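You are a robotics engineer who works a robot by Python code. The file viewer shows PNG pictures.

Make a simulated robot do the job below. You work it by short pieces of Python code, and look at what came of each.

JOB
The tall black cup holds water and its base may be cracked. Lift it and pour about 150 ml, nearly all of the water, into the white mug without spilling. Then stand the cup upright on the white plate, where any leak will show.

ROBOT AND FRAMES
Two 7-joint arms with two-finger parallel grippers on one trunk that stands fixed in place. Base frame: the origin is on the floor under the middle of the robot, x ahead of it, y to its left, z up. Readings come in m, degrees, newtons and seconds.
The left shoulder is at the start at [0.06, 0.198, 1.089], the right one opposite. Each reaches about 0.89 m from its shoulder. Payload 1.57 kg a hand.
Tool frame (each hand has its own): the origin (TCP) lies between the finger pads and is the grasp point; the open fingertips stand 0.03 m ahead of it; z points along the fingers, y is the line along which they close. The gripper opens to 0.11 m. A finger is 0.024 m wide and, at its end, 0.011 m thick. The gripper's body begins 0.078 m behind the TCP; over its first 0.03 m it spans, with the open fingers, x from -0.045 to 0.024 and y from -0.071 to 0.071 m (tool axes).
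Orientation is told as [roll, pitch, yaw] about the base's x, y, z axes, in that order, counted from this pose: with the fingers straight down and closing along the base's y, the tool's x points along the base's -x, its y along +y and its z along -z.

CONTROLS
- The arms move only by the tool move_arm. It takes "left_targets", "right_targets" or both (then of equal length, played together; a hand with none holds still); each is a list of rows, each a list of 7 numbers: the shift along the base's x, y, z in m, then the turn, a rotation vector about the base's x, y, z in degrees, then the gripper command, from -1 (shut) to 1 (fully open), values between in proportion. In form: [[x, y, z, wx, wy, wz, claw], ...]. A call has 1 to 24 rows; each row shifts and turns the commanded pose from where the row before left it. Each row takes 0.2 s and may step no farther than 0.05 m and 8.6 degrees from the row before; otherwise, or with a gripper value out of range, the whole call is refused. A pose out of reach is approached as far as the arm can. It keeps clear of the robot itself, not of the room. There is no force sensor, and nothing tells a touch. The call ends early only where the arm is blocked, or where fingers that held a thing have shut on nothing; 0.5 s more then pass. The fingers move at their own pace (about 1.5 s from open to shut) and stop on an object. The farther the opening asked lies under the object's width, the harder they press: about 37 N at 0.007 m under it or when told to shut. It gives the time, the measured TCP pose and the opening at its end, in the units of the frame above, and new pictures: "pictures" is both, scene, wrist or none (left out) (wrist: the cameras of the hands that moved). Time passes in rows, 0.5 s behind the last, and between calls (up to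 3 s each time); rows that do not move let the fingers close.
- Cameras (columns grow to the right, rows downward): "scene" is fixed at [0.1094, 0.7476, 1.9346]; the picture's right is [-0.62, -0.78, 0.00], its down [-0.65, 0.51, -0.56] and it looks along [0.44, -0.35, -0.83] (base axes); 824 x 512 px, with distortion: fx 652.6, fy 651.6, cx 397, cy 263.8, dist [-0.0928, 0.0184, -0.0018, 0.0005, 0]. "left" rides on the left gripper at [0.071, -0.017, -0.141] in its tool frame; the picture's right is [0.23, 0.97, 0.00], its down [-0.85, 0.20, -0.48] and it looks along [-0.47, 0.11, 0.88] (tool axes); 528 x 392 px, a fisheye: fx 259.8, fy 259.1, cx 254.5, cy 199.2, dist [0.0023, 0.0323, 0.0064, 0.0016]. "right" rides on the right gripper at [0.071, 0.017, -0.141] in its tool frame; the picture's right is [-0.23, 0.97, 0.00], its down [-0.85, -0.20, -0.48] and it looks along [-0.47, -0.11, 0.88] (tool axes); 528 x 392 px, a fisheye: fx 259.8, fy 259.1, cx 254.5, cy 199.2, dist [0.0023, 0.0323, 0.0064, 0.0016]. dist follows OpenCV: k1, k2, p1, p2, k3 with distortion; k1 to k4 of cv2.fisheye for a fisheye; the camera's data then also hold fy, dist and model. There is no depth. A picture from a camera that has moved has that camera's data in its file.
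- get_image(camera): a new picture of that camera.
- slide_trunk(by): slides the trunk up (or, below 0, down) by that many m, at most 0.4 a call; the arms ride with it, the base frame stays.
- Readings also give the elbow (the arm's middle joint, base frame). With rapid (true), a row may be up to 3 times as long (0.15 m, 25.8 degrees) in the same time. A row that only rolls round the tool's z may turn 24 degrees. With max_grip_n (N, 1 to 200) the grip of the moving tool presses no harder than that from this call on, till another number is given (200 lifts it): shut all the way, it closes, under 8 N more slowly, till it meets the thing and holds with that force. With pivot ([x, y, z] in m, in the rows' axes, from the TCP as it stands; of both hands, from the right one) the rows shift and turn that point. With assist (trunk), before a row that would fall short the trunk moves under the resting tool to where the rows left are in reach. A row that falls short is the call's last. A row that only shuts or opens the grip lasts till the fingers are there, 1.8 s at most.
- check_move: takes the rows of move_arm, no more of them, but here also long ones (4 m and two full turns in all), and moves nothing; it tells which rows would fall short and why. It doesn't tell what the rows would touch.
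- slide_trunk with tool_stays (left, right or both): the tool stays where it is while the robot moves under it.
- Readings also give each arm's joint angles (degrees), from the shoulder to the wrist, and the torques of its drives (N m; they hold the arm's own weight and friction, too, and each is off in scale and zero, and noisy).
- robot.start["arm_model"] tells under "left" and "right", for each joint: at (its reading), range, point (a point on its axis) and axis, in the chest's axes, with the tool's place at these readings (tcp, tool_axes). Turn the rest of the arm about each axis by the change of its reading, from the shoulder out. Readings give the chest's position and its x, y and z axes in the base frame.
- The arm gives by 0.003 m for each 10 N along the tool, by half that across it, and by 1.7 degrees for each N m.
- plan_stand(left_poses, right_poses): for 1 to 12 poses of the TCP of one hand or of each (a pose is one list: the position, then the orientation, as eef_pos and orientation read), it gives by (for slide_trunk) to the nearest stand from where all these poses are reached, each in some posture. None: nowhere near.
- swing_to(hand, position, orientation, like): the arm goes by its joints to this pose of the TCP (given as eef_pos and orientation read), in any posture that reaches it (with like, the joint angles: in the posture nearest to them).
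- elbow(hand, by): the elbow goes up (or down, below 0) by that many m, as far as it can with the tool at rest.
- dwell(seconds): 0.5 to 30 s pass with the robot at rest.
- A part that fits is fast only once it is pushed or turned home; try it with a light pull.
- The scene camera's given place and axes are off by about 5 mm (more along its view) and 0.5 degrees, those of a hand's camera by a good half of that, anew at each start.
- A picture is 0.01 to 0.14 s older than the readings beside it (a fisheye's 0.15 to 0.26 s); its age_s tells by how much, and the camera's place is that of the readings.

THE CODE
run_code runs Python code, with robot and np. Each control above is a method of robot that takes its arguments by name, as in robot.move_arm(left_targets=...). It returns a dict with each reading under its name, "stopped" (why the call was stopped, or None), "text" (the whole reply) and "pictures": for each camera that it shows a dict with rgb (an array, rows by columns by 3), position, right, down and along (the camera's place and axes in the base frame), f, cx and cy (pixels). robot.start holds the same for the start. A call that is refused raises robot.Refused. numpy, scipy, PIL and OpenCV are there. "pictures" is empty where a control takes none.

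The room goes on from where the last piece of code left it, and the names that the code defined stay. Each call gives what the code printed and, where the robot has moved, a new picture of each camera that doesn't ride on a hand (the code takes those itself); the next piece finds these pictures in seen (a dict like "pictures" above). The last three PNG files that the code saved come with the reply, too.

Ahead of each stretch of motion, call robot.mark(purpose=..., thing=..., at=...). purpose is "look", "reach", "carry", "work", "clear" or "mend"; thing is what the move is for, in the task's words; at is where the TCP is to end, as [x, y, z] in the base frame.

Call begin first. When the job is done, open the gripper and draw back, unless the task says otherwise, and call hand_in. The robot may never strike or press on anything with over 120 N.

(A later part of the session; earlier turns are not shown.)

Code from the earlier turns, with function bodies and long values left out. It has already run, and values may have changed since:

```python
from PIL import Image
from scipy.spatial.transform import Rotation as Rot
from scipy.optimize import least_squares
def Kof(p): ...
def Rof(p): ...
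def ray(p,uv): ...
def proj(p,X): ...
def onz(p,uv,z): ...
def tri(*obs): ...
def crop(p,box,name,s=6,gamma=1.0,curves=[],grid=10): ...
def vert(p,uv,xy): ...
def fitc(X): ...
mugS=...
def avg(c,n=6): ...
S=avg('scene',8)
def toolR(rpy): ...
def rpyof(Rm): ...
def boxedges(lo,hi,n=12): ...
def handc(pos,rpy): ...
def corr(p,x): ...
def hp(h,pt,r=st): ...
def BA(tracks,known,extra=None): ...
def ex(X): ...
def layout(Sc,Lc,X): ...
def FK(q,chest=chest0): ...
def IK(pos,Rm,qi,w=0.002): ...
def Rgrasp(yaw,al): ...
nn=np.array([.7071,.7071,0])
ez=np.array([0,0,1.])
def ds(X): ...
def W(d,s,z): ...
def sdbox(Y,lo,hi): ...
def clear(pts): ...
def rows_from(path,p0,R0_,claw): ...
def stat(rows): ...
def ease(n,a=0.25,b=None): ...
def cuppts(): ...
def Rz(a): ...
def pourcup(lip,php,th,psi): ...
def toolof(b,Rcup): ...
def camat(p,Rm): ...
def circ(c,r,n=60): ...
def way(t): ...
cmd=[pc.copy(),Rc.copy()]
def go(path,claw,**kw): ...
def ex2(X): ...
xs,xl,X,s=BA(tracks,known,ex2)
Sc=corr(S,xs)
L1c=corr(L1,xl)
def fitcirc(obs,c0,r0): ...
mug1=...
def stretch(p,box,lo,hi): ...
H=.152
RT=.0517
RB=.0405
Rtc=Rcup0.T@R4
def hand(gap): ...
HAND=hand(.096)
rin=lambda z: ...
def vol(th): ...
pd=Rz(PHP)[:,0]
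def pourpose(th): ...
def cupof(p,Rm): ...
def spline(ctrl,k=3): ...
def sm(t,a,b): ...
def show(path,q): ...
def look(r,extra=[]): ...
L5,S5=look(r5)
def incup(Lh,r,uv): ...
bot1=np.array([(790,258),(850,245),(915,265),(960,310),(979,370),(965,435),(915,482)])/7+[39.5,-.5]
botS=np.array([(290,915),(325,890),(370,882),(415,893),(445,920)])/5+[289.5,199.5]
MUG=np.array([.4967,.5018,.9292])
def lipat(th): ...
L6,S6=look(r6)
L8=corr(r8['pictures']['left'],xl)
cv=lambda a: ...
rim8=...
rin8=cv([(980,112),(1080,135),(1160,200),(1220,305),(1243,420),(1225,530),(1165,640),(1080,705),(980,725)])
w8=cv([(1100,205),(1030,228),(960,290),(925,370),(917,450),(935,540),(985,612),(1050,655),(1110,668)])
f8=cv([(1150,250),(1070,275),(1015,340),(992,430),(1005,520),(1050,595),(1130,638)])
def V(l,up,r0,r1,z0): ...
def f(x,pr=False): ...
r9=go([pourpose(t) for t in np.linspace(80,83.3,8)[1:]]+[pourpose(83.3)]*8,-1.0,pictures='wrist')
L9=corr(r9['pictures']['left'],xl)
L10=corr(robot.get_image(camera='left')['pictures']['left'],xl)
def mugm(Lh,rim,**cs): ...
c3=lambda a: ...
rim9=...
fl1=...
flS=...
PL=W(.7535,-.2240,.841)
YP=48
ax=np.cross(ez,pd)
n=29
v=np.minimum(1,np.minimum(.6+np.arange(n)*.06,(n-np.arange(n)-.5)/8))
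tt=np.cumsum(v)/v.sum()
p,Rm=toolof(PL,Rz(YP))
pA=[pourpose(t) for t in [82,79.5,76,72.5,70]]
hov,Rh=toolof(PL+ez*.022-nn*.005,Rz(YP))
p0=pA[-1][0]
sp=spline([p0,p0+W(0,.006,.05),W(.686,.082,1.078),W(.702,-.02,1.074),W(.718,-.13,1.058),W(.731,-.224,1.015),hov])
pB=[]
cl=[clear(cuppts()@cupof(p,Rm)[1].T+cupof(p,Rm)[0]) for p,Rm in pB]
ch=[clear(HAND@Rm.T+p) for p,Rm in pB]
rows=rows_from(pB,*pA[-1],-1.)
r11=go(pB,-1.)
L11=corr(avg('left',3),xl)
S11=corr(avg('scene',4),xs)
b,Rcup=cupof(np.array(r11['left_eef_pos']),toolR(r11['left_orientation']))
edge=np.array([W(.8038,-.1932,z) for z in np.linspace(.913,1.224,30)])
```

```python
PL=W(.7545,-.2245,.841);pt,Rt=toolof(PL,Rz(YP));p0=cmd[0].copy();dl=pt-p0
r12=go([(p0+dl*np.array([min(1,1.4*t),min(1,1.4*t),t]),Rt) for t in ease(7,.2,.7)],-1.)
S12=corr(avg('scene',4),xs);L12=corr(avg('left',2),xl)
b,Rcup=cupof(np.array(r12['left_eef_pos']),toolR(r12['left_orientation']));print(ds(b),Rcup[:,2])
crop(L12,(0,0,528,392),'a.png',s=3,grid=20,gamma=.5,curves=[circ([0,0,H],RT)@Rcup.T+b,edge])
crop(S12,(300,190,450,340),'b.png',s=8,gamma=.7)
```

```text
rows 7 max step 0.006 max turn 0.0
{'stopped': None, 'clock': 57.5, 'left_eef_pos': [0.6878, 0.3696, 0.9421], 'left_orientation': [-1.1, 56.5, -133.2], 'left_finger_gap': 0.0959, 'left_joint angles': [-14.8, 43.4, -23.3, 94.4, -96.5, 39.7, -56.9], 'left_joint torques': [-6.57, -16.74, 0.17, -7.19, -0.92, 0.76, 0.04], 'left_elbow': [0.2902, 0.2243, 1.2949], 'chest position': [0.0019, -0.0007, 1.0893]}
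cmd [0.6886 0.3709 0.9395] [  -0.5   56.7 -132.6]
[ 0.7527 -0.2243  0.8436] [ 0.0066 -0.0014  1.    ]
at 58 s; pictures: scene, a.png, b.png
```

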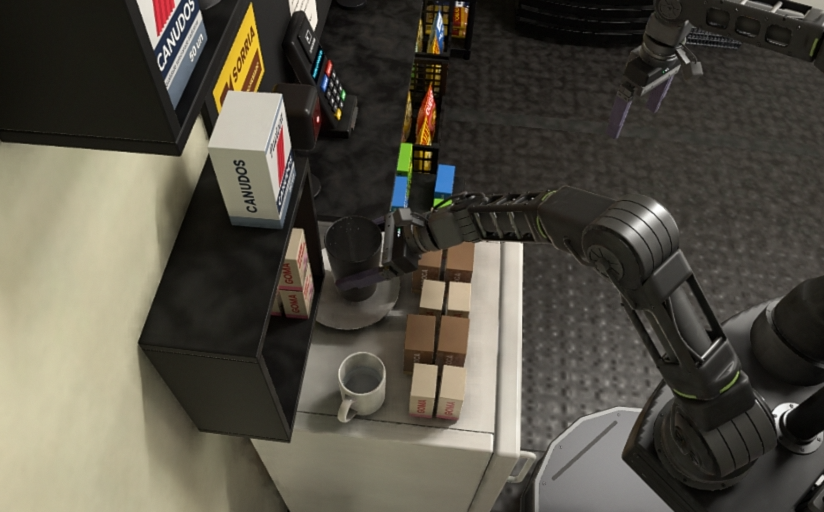

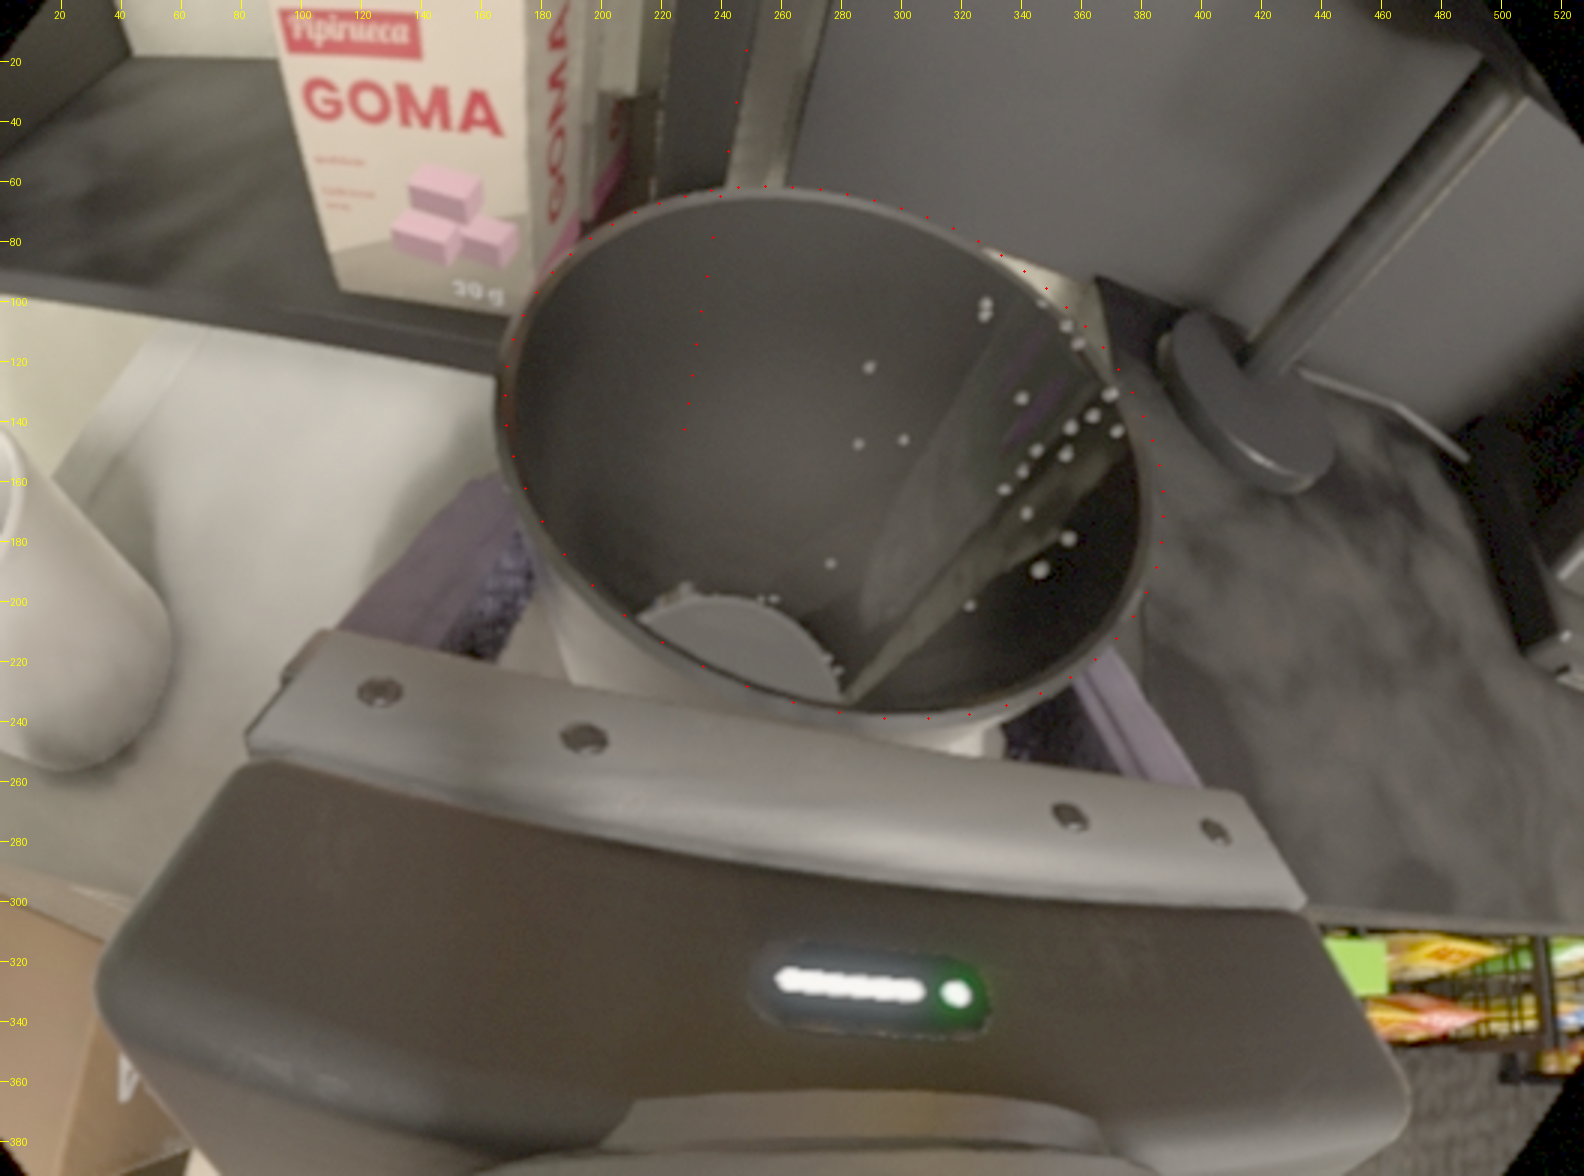

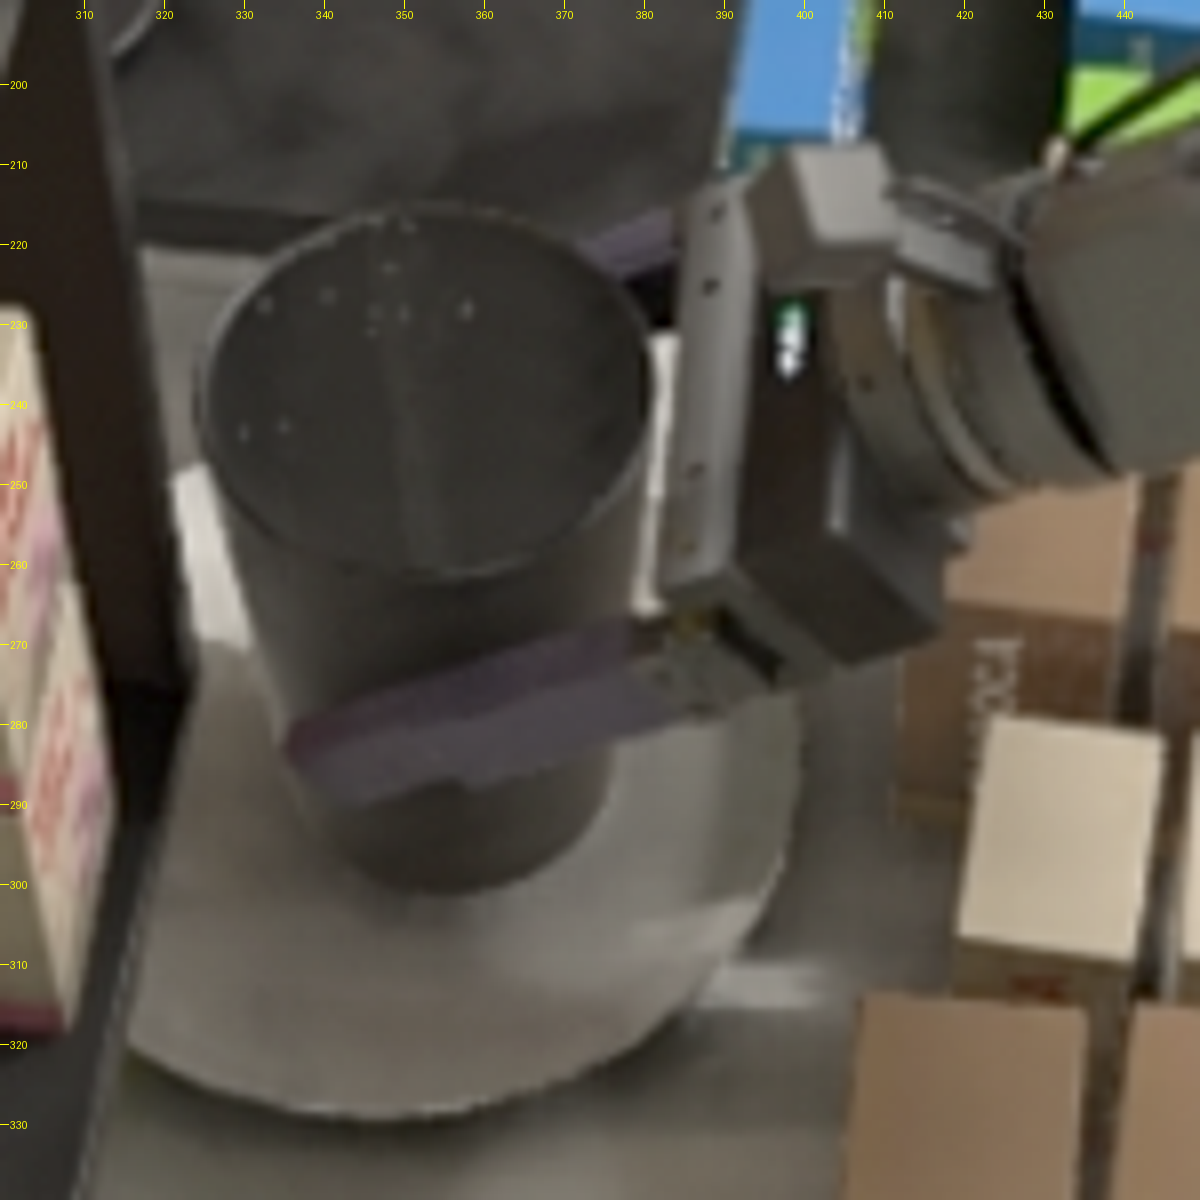

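```python
for k in range(3):
    r13=go([(cmd[0]-ez*.0015,Rt),(cmd[0]-ez*.003,Rt)],-1.)
    if r13['stopped'] or r13['left_joint torques'][4]>-0.65: break
S13=corr(avg('scene',4),xs);L13=corr(avg('left',2),xl)
b,Rcup=cupof(np.array(r13['left_eef_pos']),toolR(r13['left_orientation']));print(ds(b),Rcup[:,2])
crop(L13,(0,0,528,392),'a.png',s=3,grid=20,gamma=.5,curves=[circ([0,0,H],RT)@Rcup.T+b,edge])
crop(S13,(300,190,450,340),'b.png',s=8,gamma=.7)
```

```text
rows 2 max step 0.0015 max turn 0.0
{'stopped': None, 'clock': 58.2, 'left_eef_pos': [0.6873, 0.3692, 0.9387], 'left_orientation': [-1.1, 56.5, -133.1], 'left_finger_gap': 0.0959, 'left_joint angles': [-14.7, 43.8, -23.3, 94.3, -96.8, 39.7, -56.3], 'left_joint torques': [-6.09, -15.41, 0.45, -7.63, -0.69, 0.67, 0.02], 'left_elbow': [0.2925, 0.2214, 1.2932], 'chest position': [0.0017, -0.0007, 1.0893]}
cmd [0.6886 0.3709 0.9365] [  -0.5   56.7 -132.6]
rows 2 max step 0.0015 max turn 0.0
{'stopped': None, 'clock': 59.1, 'left_eef_pos': [0.6873, 0.3695, 0.9385], 'left_orientation': [-0.5, 56.5, -132.9], 'left_finger_gap': 0.0959, 'left_joint angles': [-14.6, 43.8, -23.3, 94.3, -97.0, 39.5, -56.1], 'left_joint torques': [-4.2, -12.04, 0.69, -5.44, -0.29, -0.15, -0.03], 'left_elbow': [0.291, 0.2258, 1.2936], 'chest position': [0.0022, 0.0003, 1.0885]}
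cmd [0.6886 0.3709 0.9335] [  -0.5   56.7 -132.6]
[ 0.7523 -0.2246  0.84  ] [0.0024 0.0026 1.    ]
at 59 s; pictures: scene, a.png, b.png
```

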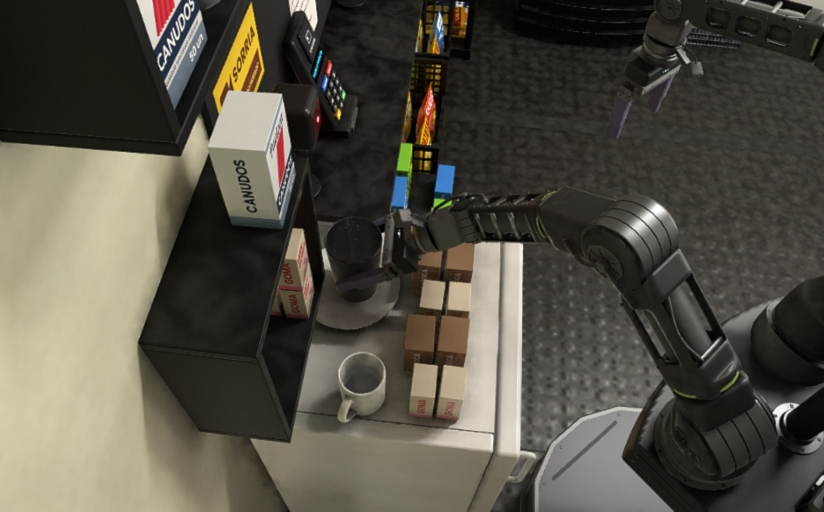

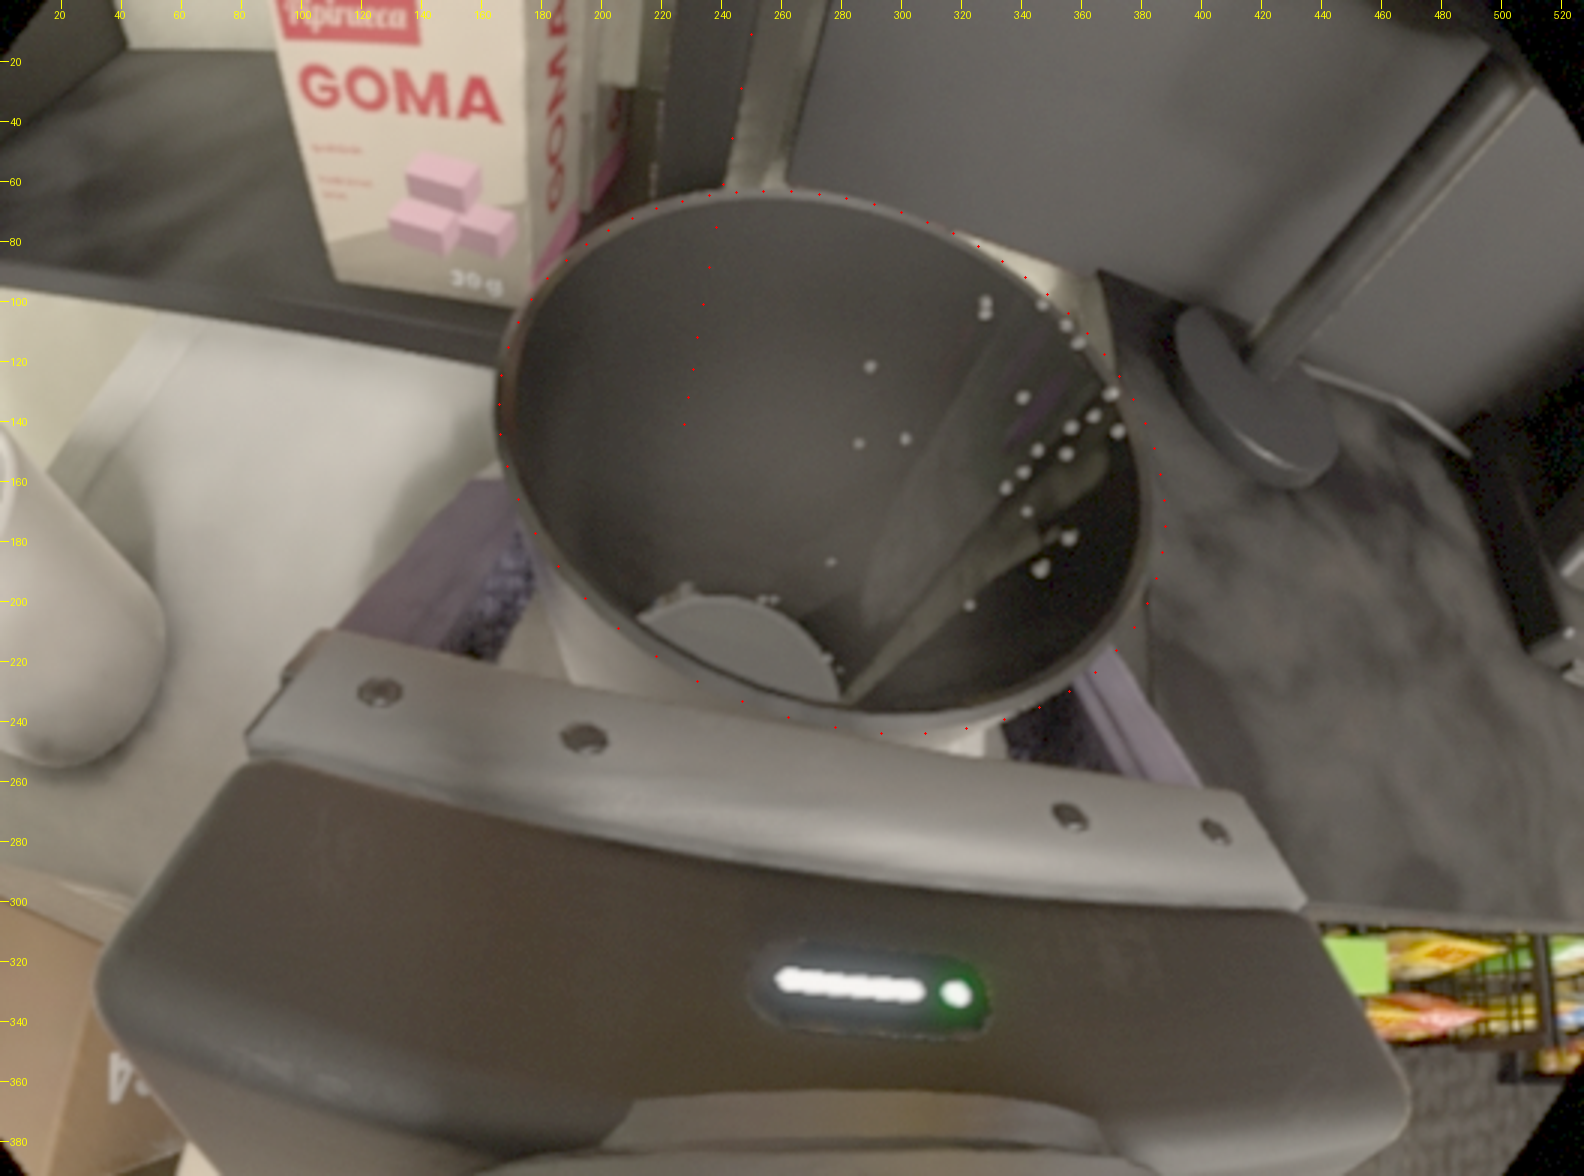

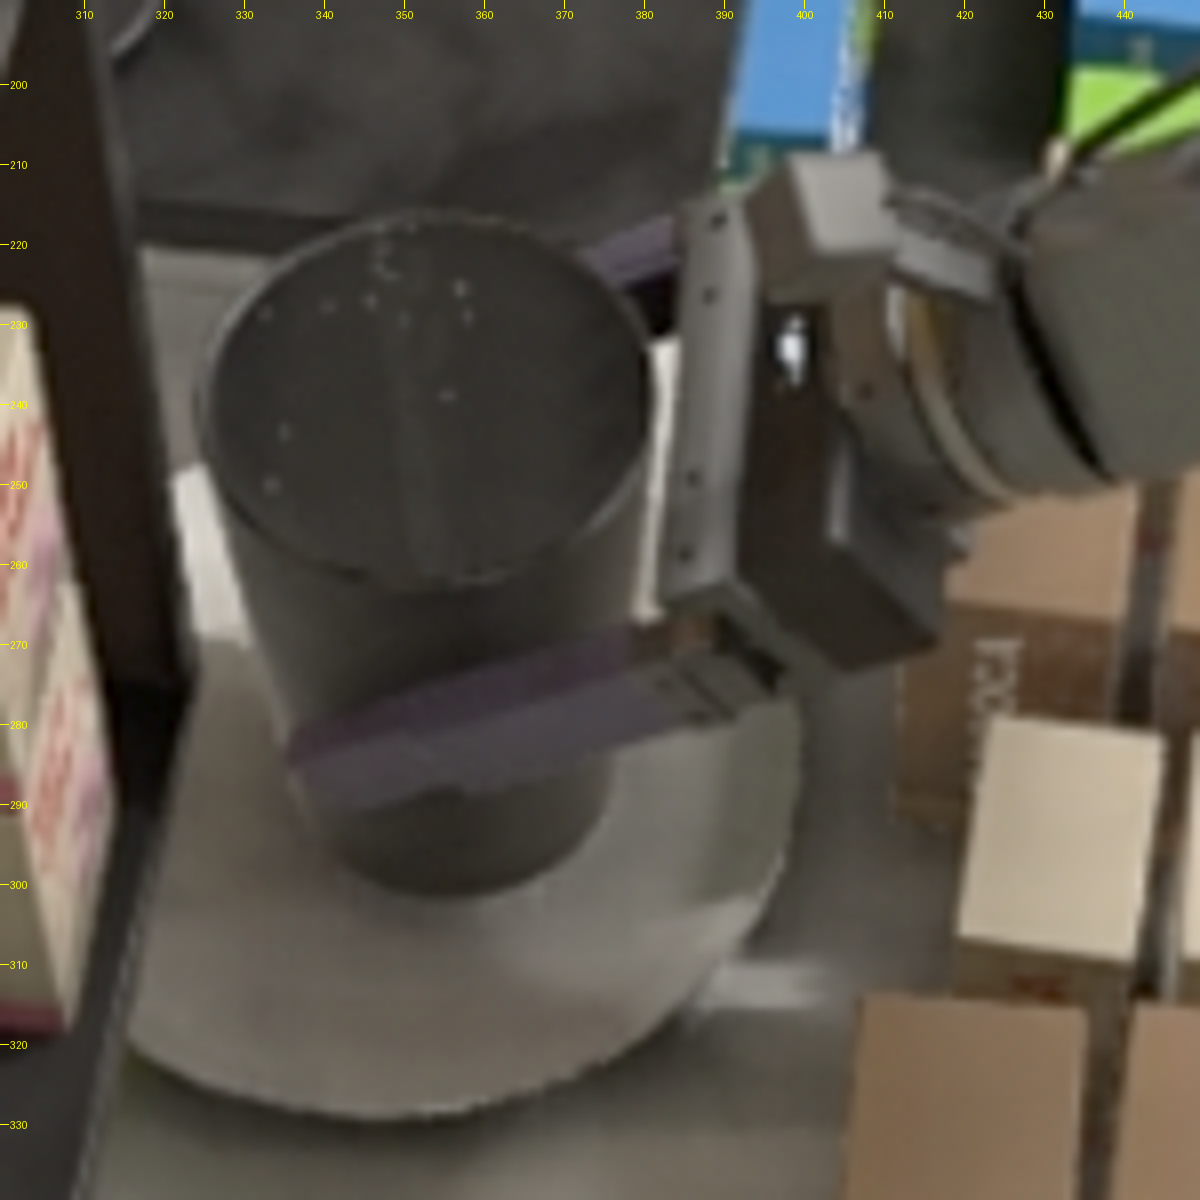

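```python
p0=cmd[0].copy();zt_=Rt[:,2]
sp=spline([p0,p0-.05*zt_,p0-.10*zt_+ez*.005,p0-.16*zt_+ez*.05])
path=[(sp(t),Rt) for t in ease(10,.35,.3)]
print(min((clear(hand(.11)@Rm.T+p) for p,Rm in path),key=lambda c:c[1]),robot.check_move(left_targets=rows_from(path,cmd[0],cmd[1],1.))['text'])
robot.mark(purpose='clear',thing='tall black cup',at=[float(v) for v in path[-1][0]])
r14=go([(p0,Rt)],1.)
assert r14['left_finger_gap']>.108
r15=go(path,1.)
S15=corr(avg('scene',6),xs);L15=corr(avg('left',3),xl)
crop(L15,(0,0,528,392),'a.png',s=3,grid=20,gamma=.6)
crop(S15,(290,190,500,450),'b.png',s=5,gamma=.8)
Image.fromarray(np.hstack([S['rgb'][60:512,120:560],S15['rgb'][60:512,120:560]])).resize((1760,904),Image.BICUBIC).save('c.png')
```

```text
('b2', 0.011) every row is in reach
rows 1 max step 0.0 max turn 0.0
{'stopped': None, 'clock': 60.1, 'left_eef_pos': [0.6882, 0.3707, 0.9354], 'left_orientation': [-0.5, 56.5, -132.8], 'left_finger_gap': 0.1101, 'left_joint angles': [-14.5, 44.1, -23.4, 94.3, -97.3, 39.3, -55.6], 'left_joint torques': [-5.79, -15.18, -0.11, -6.66, -0.72, 0.6, 0.01], 'left_elbow': [0.2928, 0.226, 1.2908], 'chest position': [0.0022, -0.0003, 1.0883]}
cmd [0.6886 0.3709 0.9335] [  -0.5   56.7 -132.6]
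rows 10 max step 0.0285 max turn 0.0
{'stopped': None, 'clock': 62.7, 'left_eef_pos': [0.598, 0.27, 1.0736], 'left_orientation': [-0.6, 56.5, -132.9], 'left_finger_gap': 0.1101, 'left_joint angles': [-31.4, 20.9, -17.8, 110.6, -84.6, 58.5, -67.4], 'left_joint torques': [-4.35, -9.74, 1.68, -7.11, -0.98, 0.43, 0.04], 'left_elbow': [0.1858, 0.2328, 1.369], 'chest position': [0.0019, -0.0004, 1.0883]}
cmd [0.5991 0.2715 1.0713] [  -0.5   56.7 -132.6]
at 63 s; pictures: scene, a.png, b.png, c.png
```

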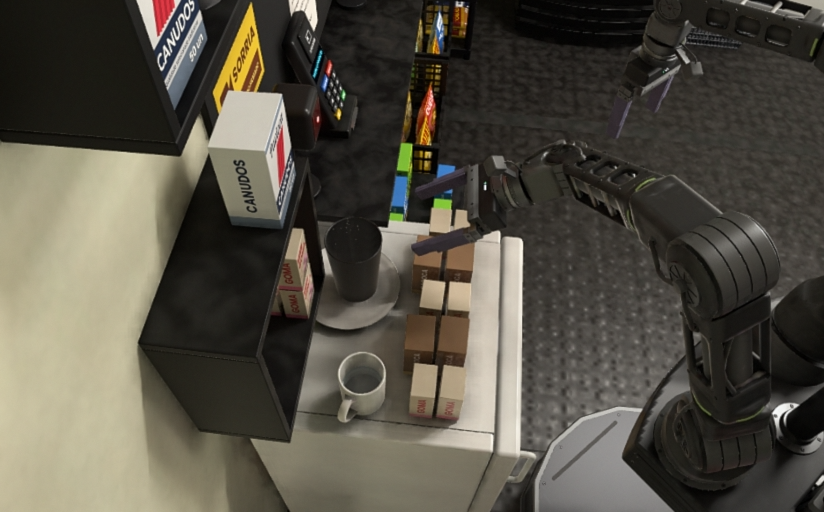

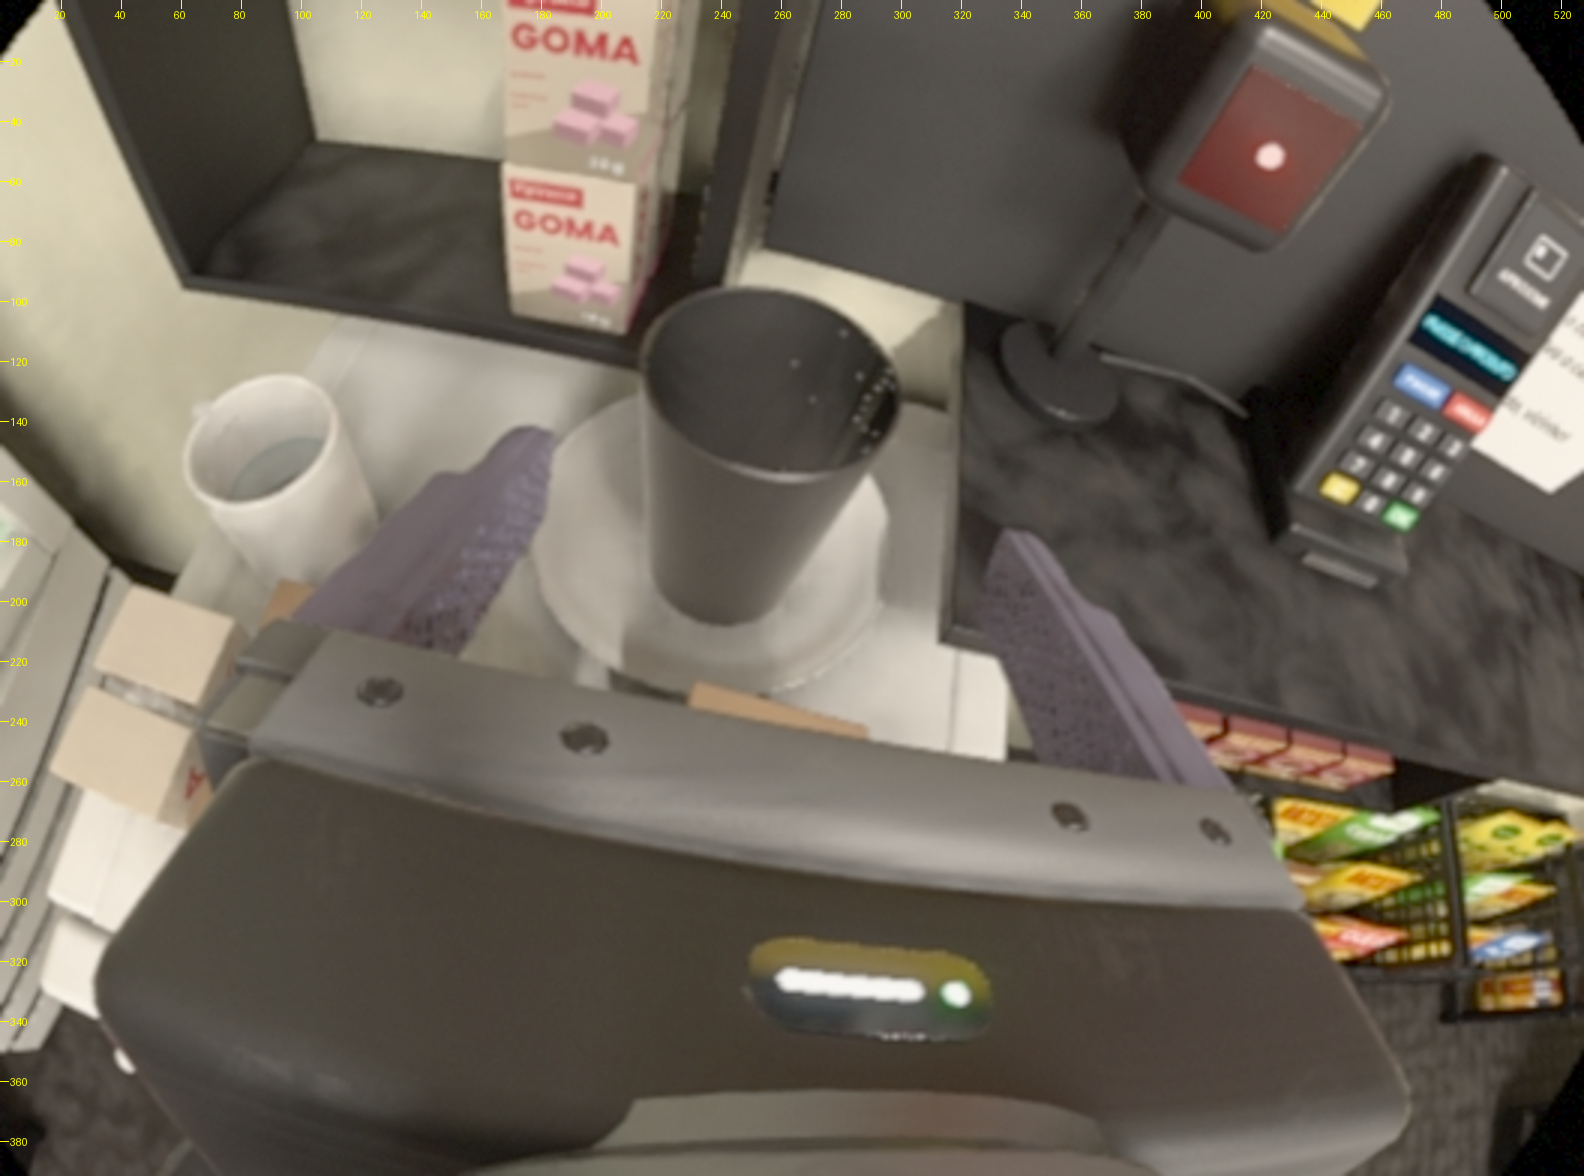

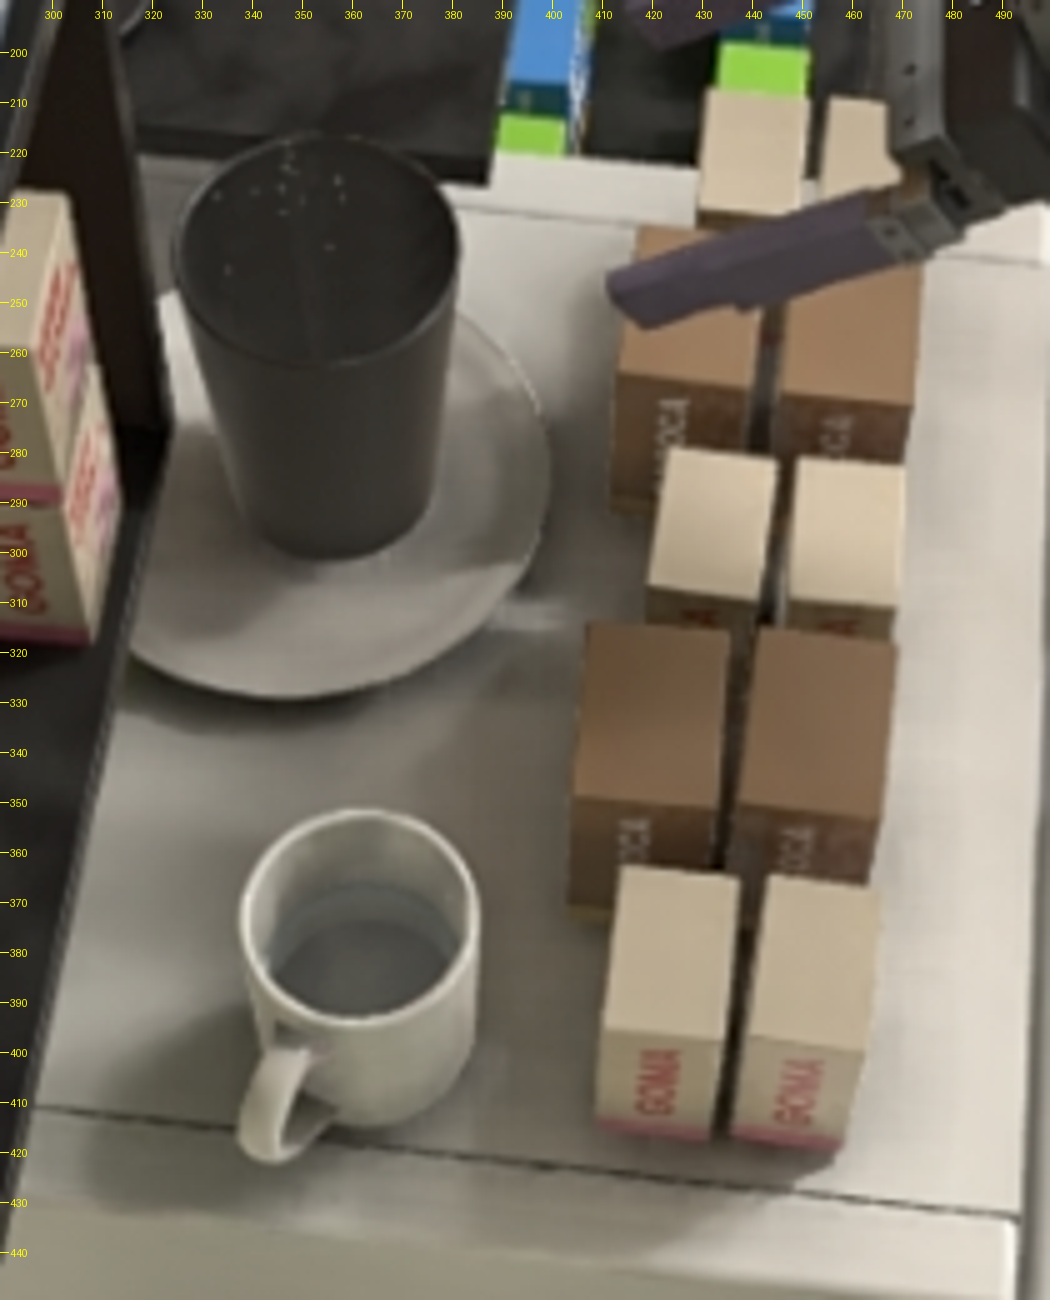

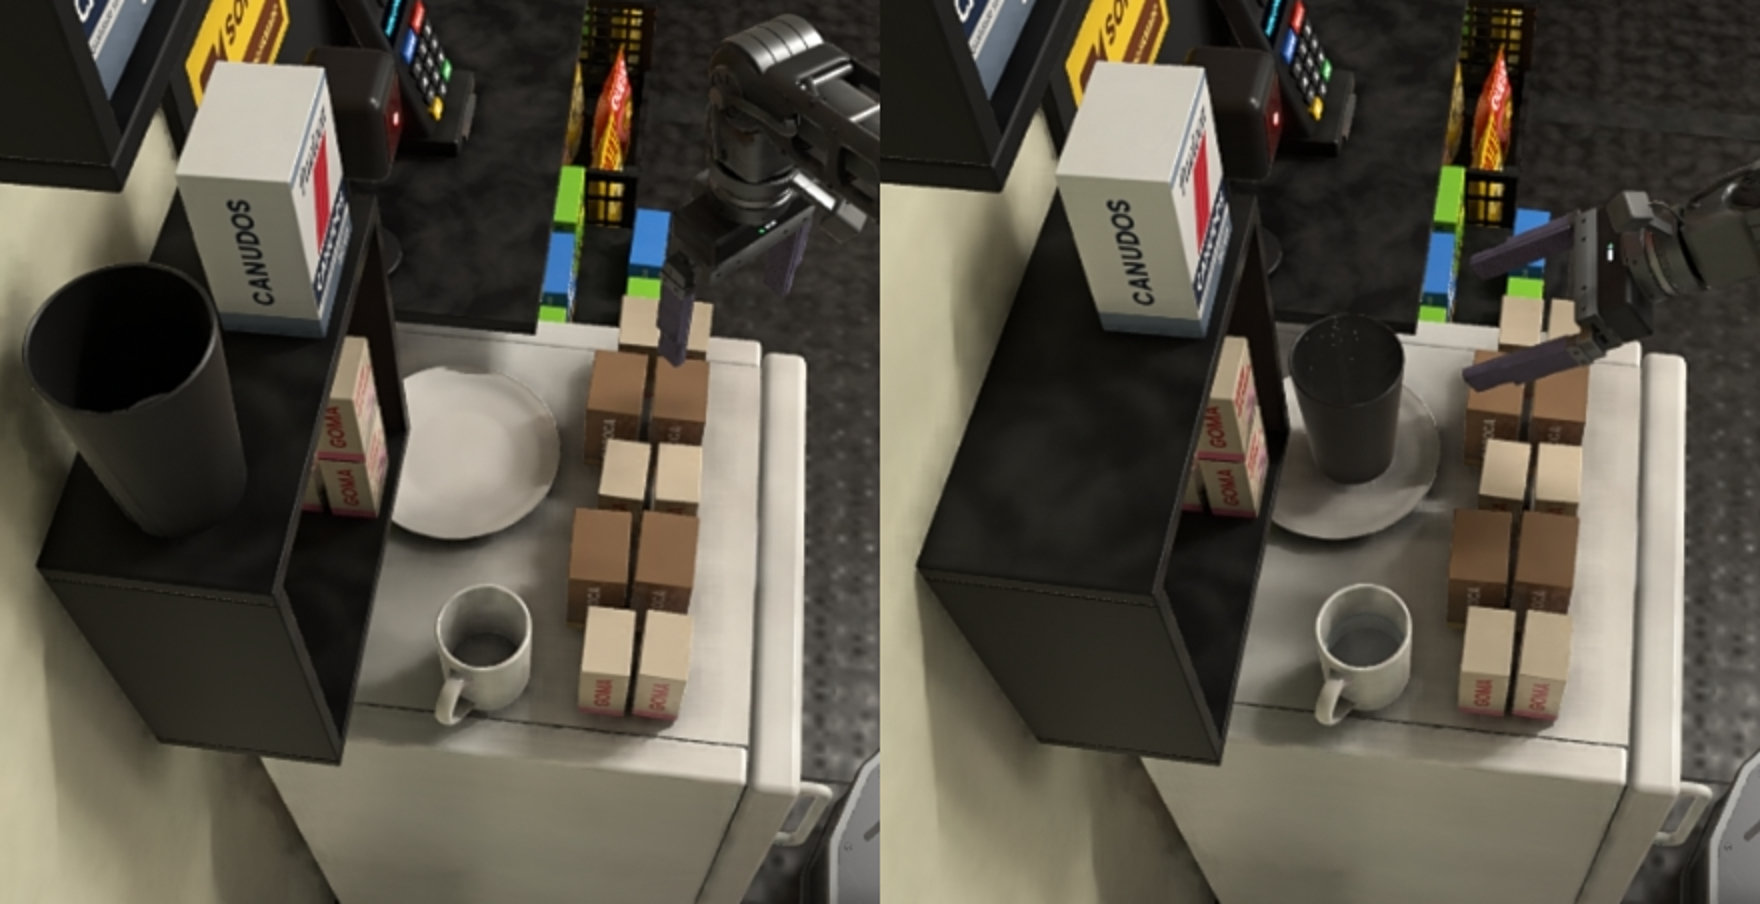

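Request:
hand_in()

```text
Handed in.
```

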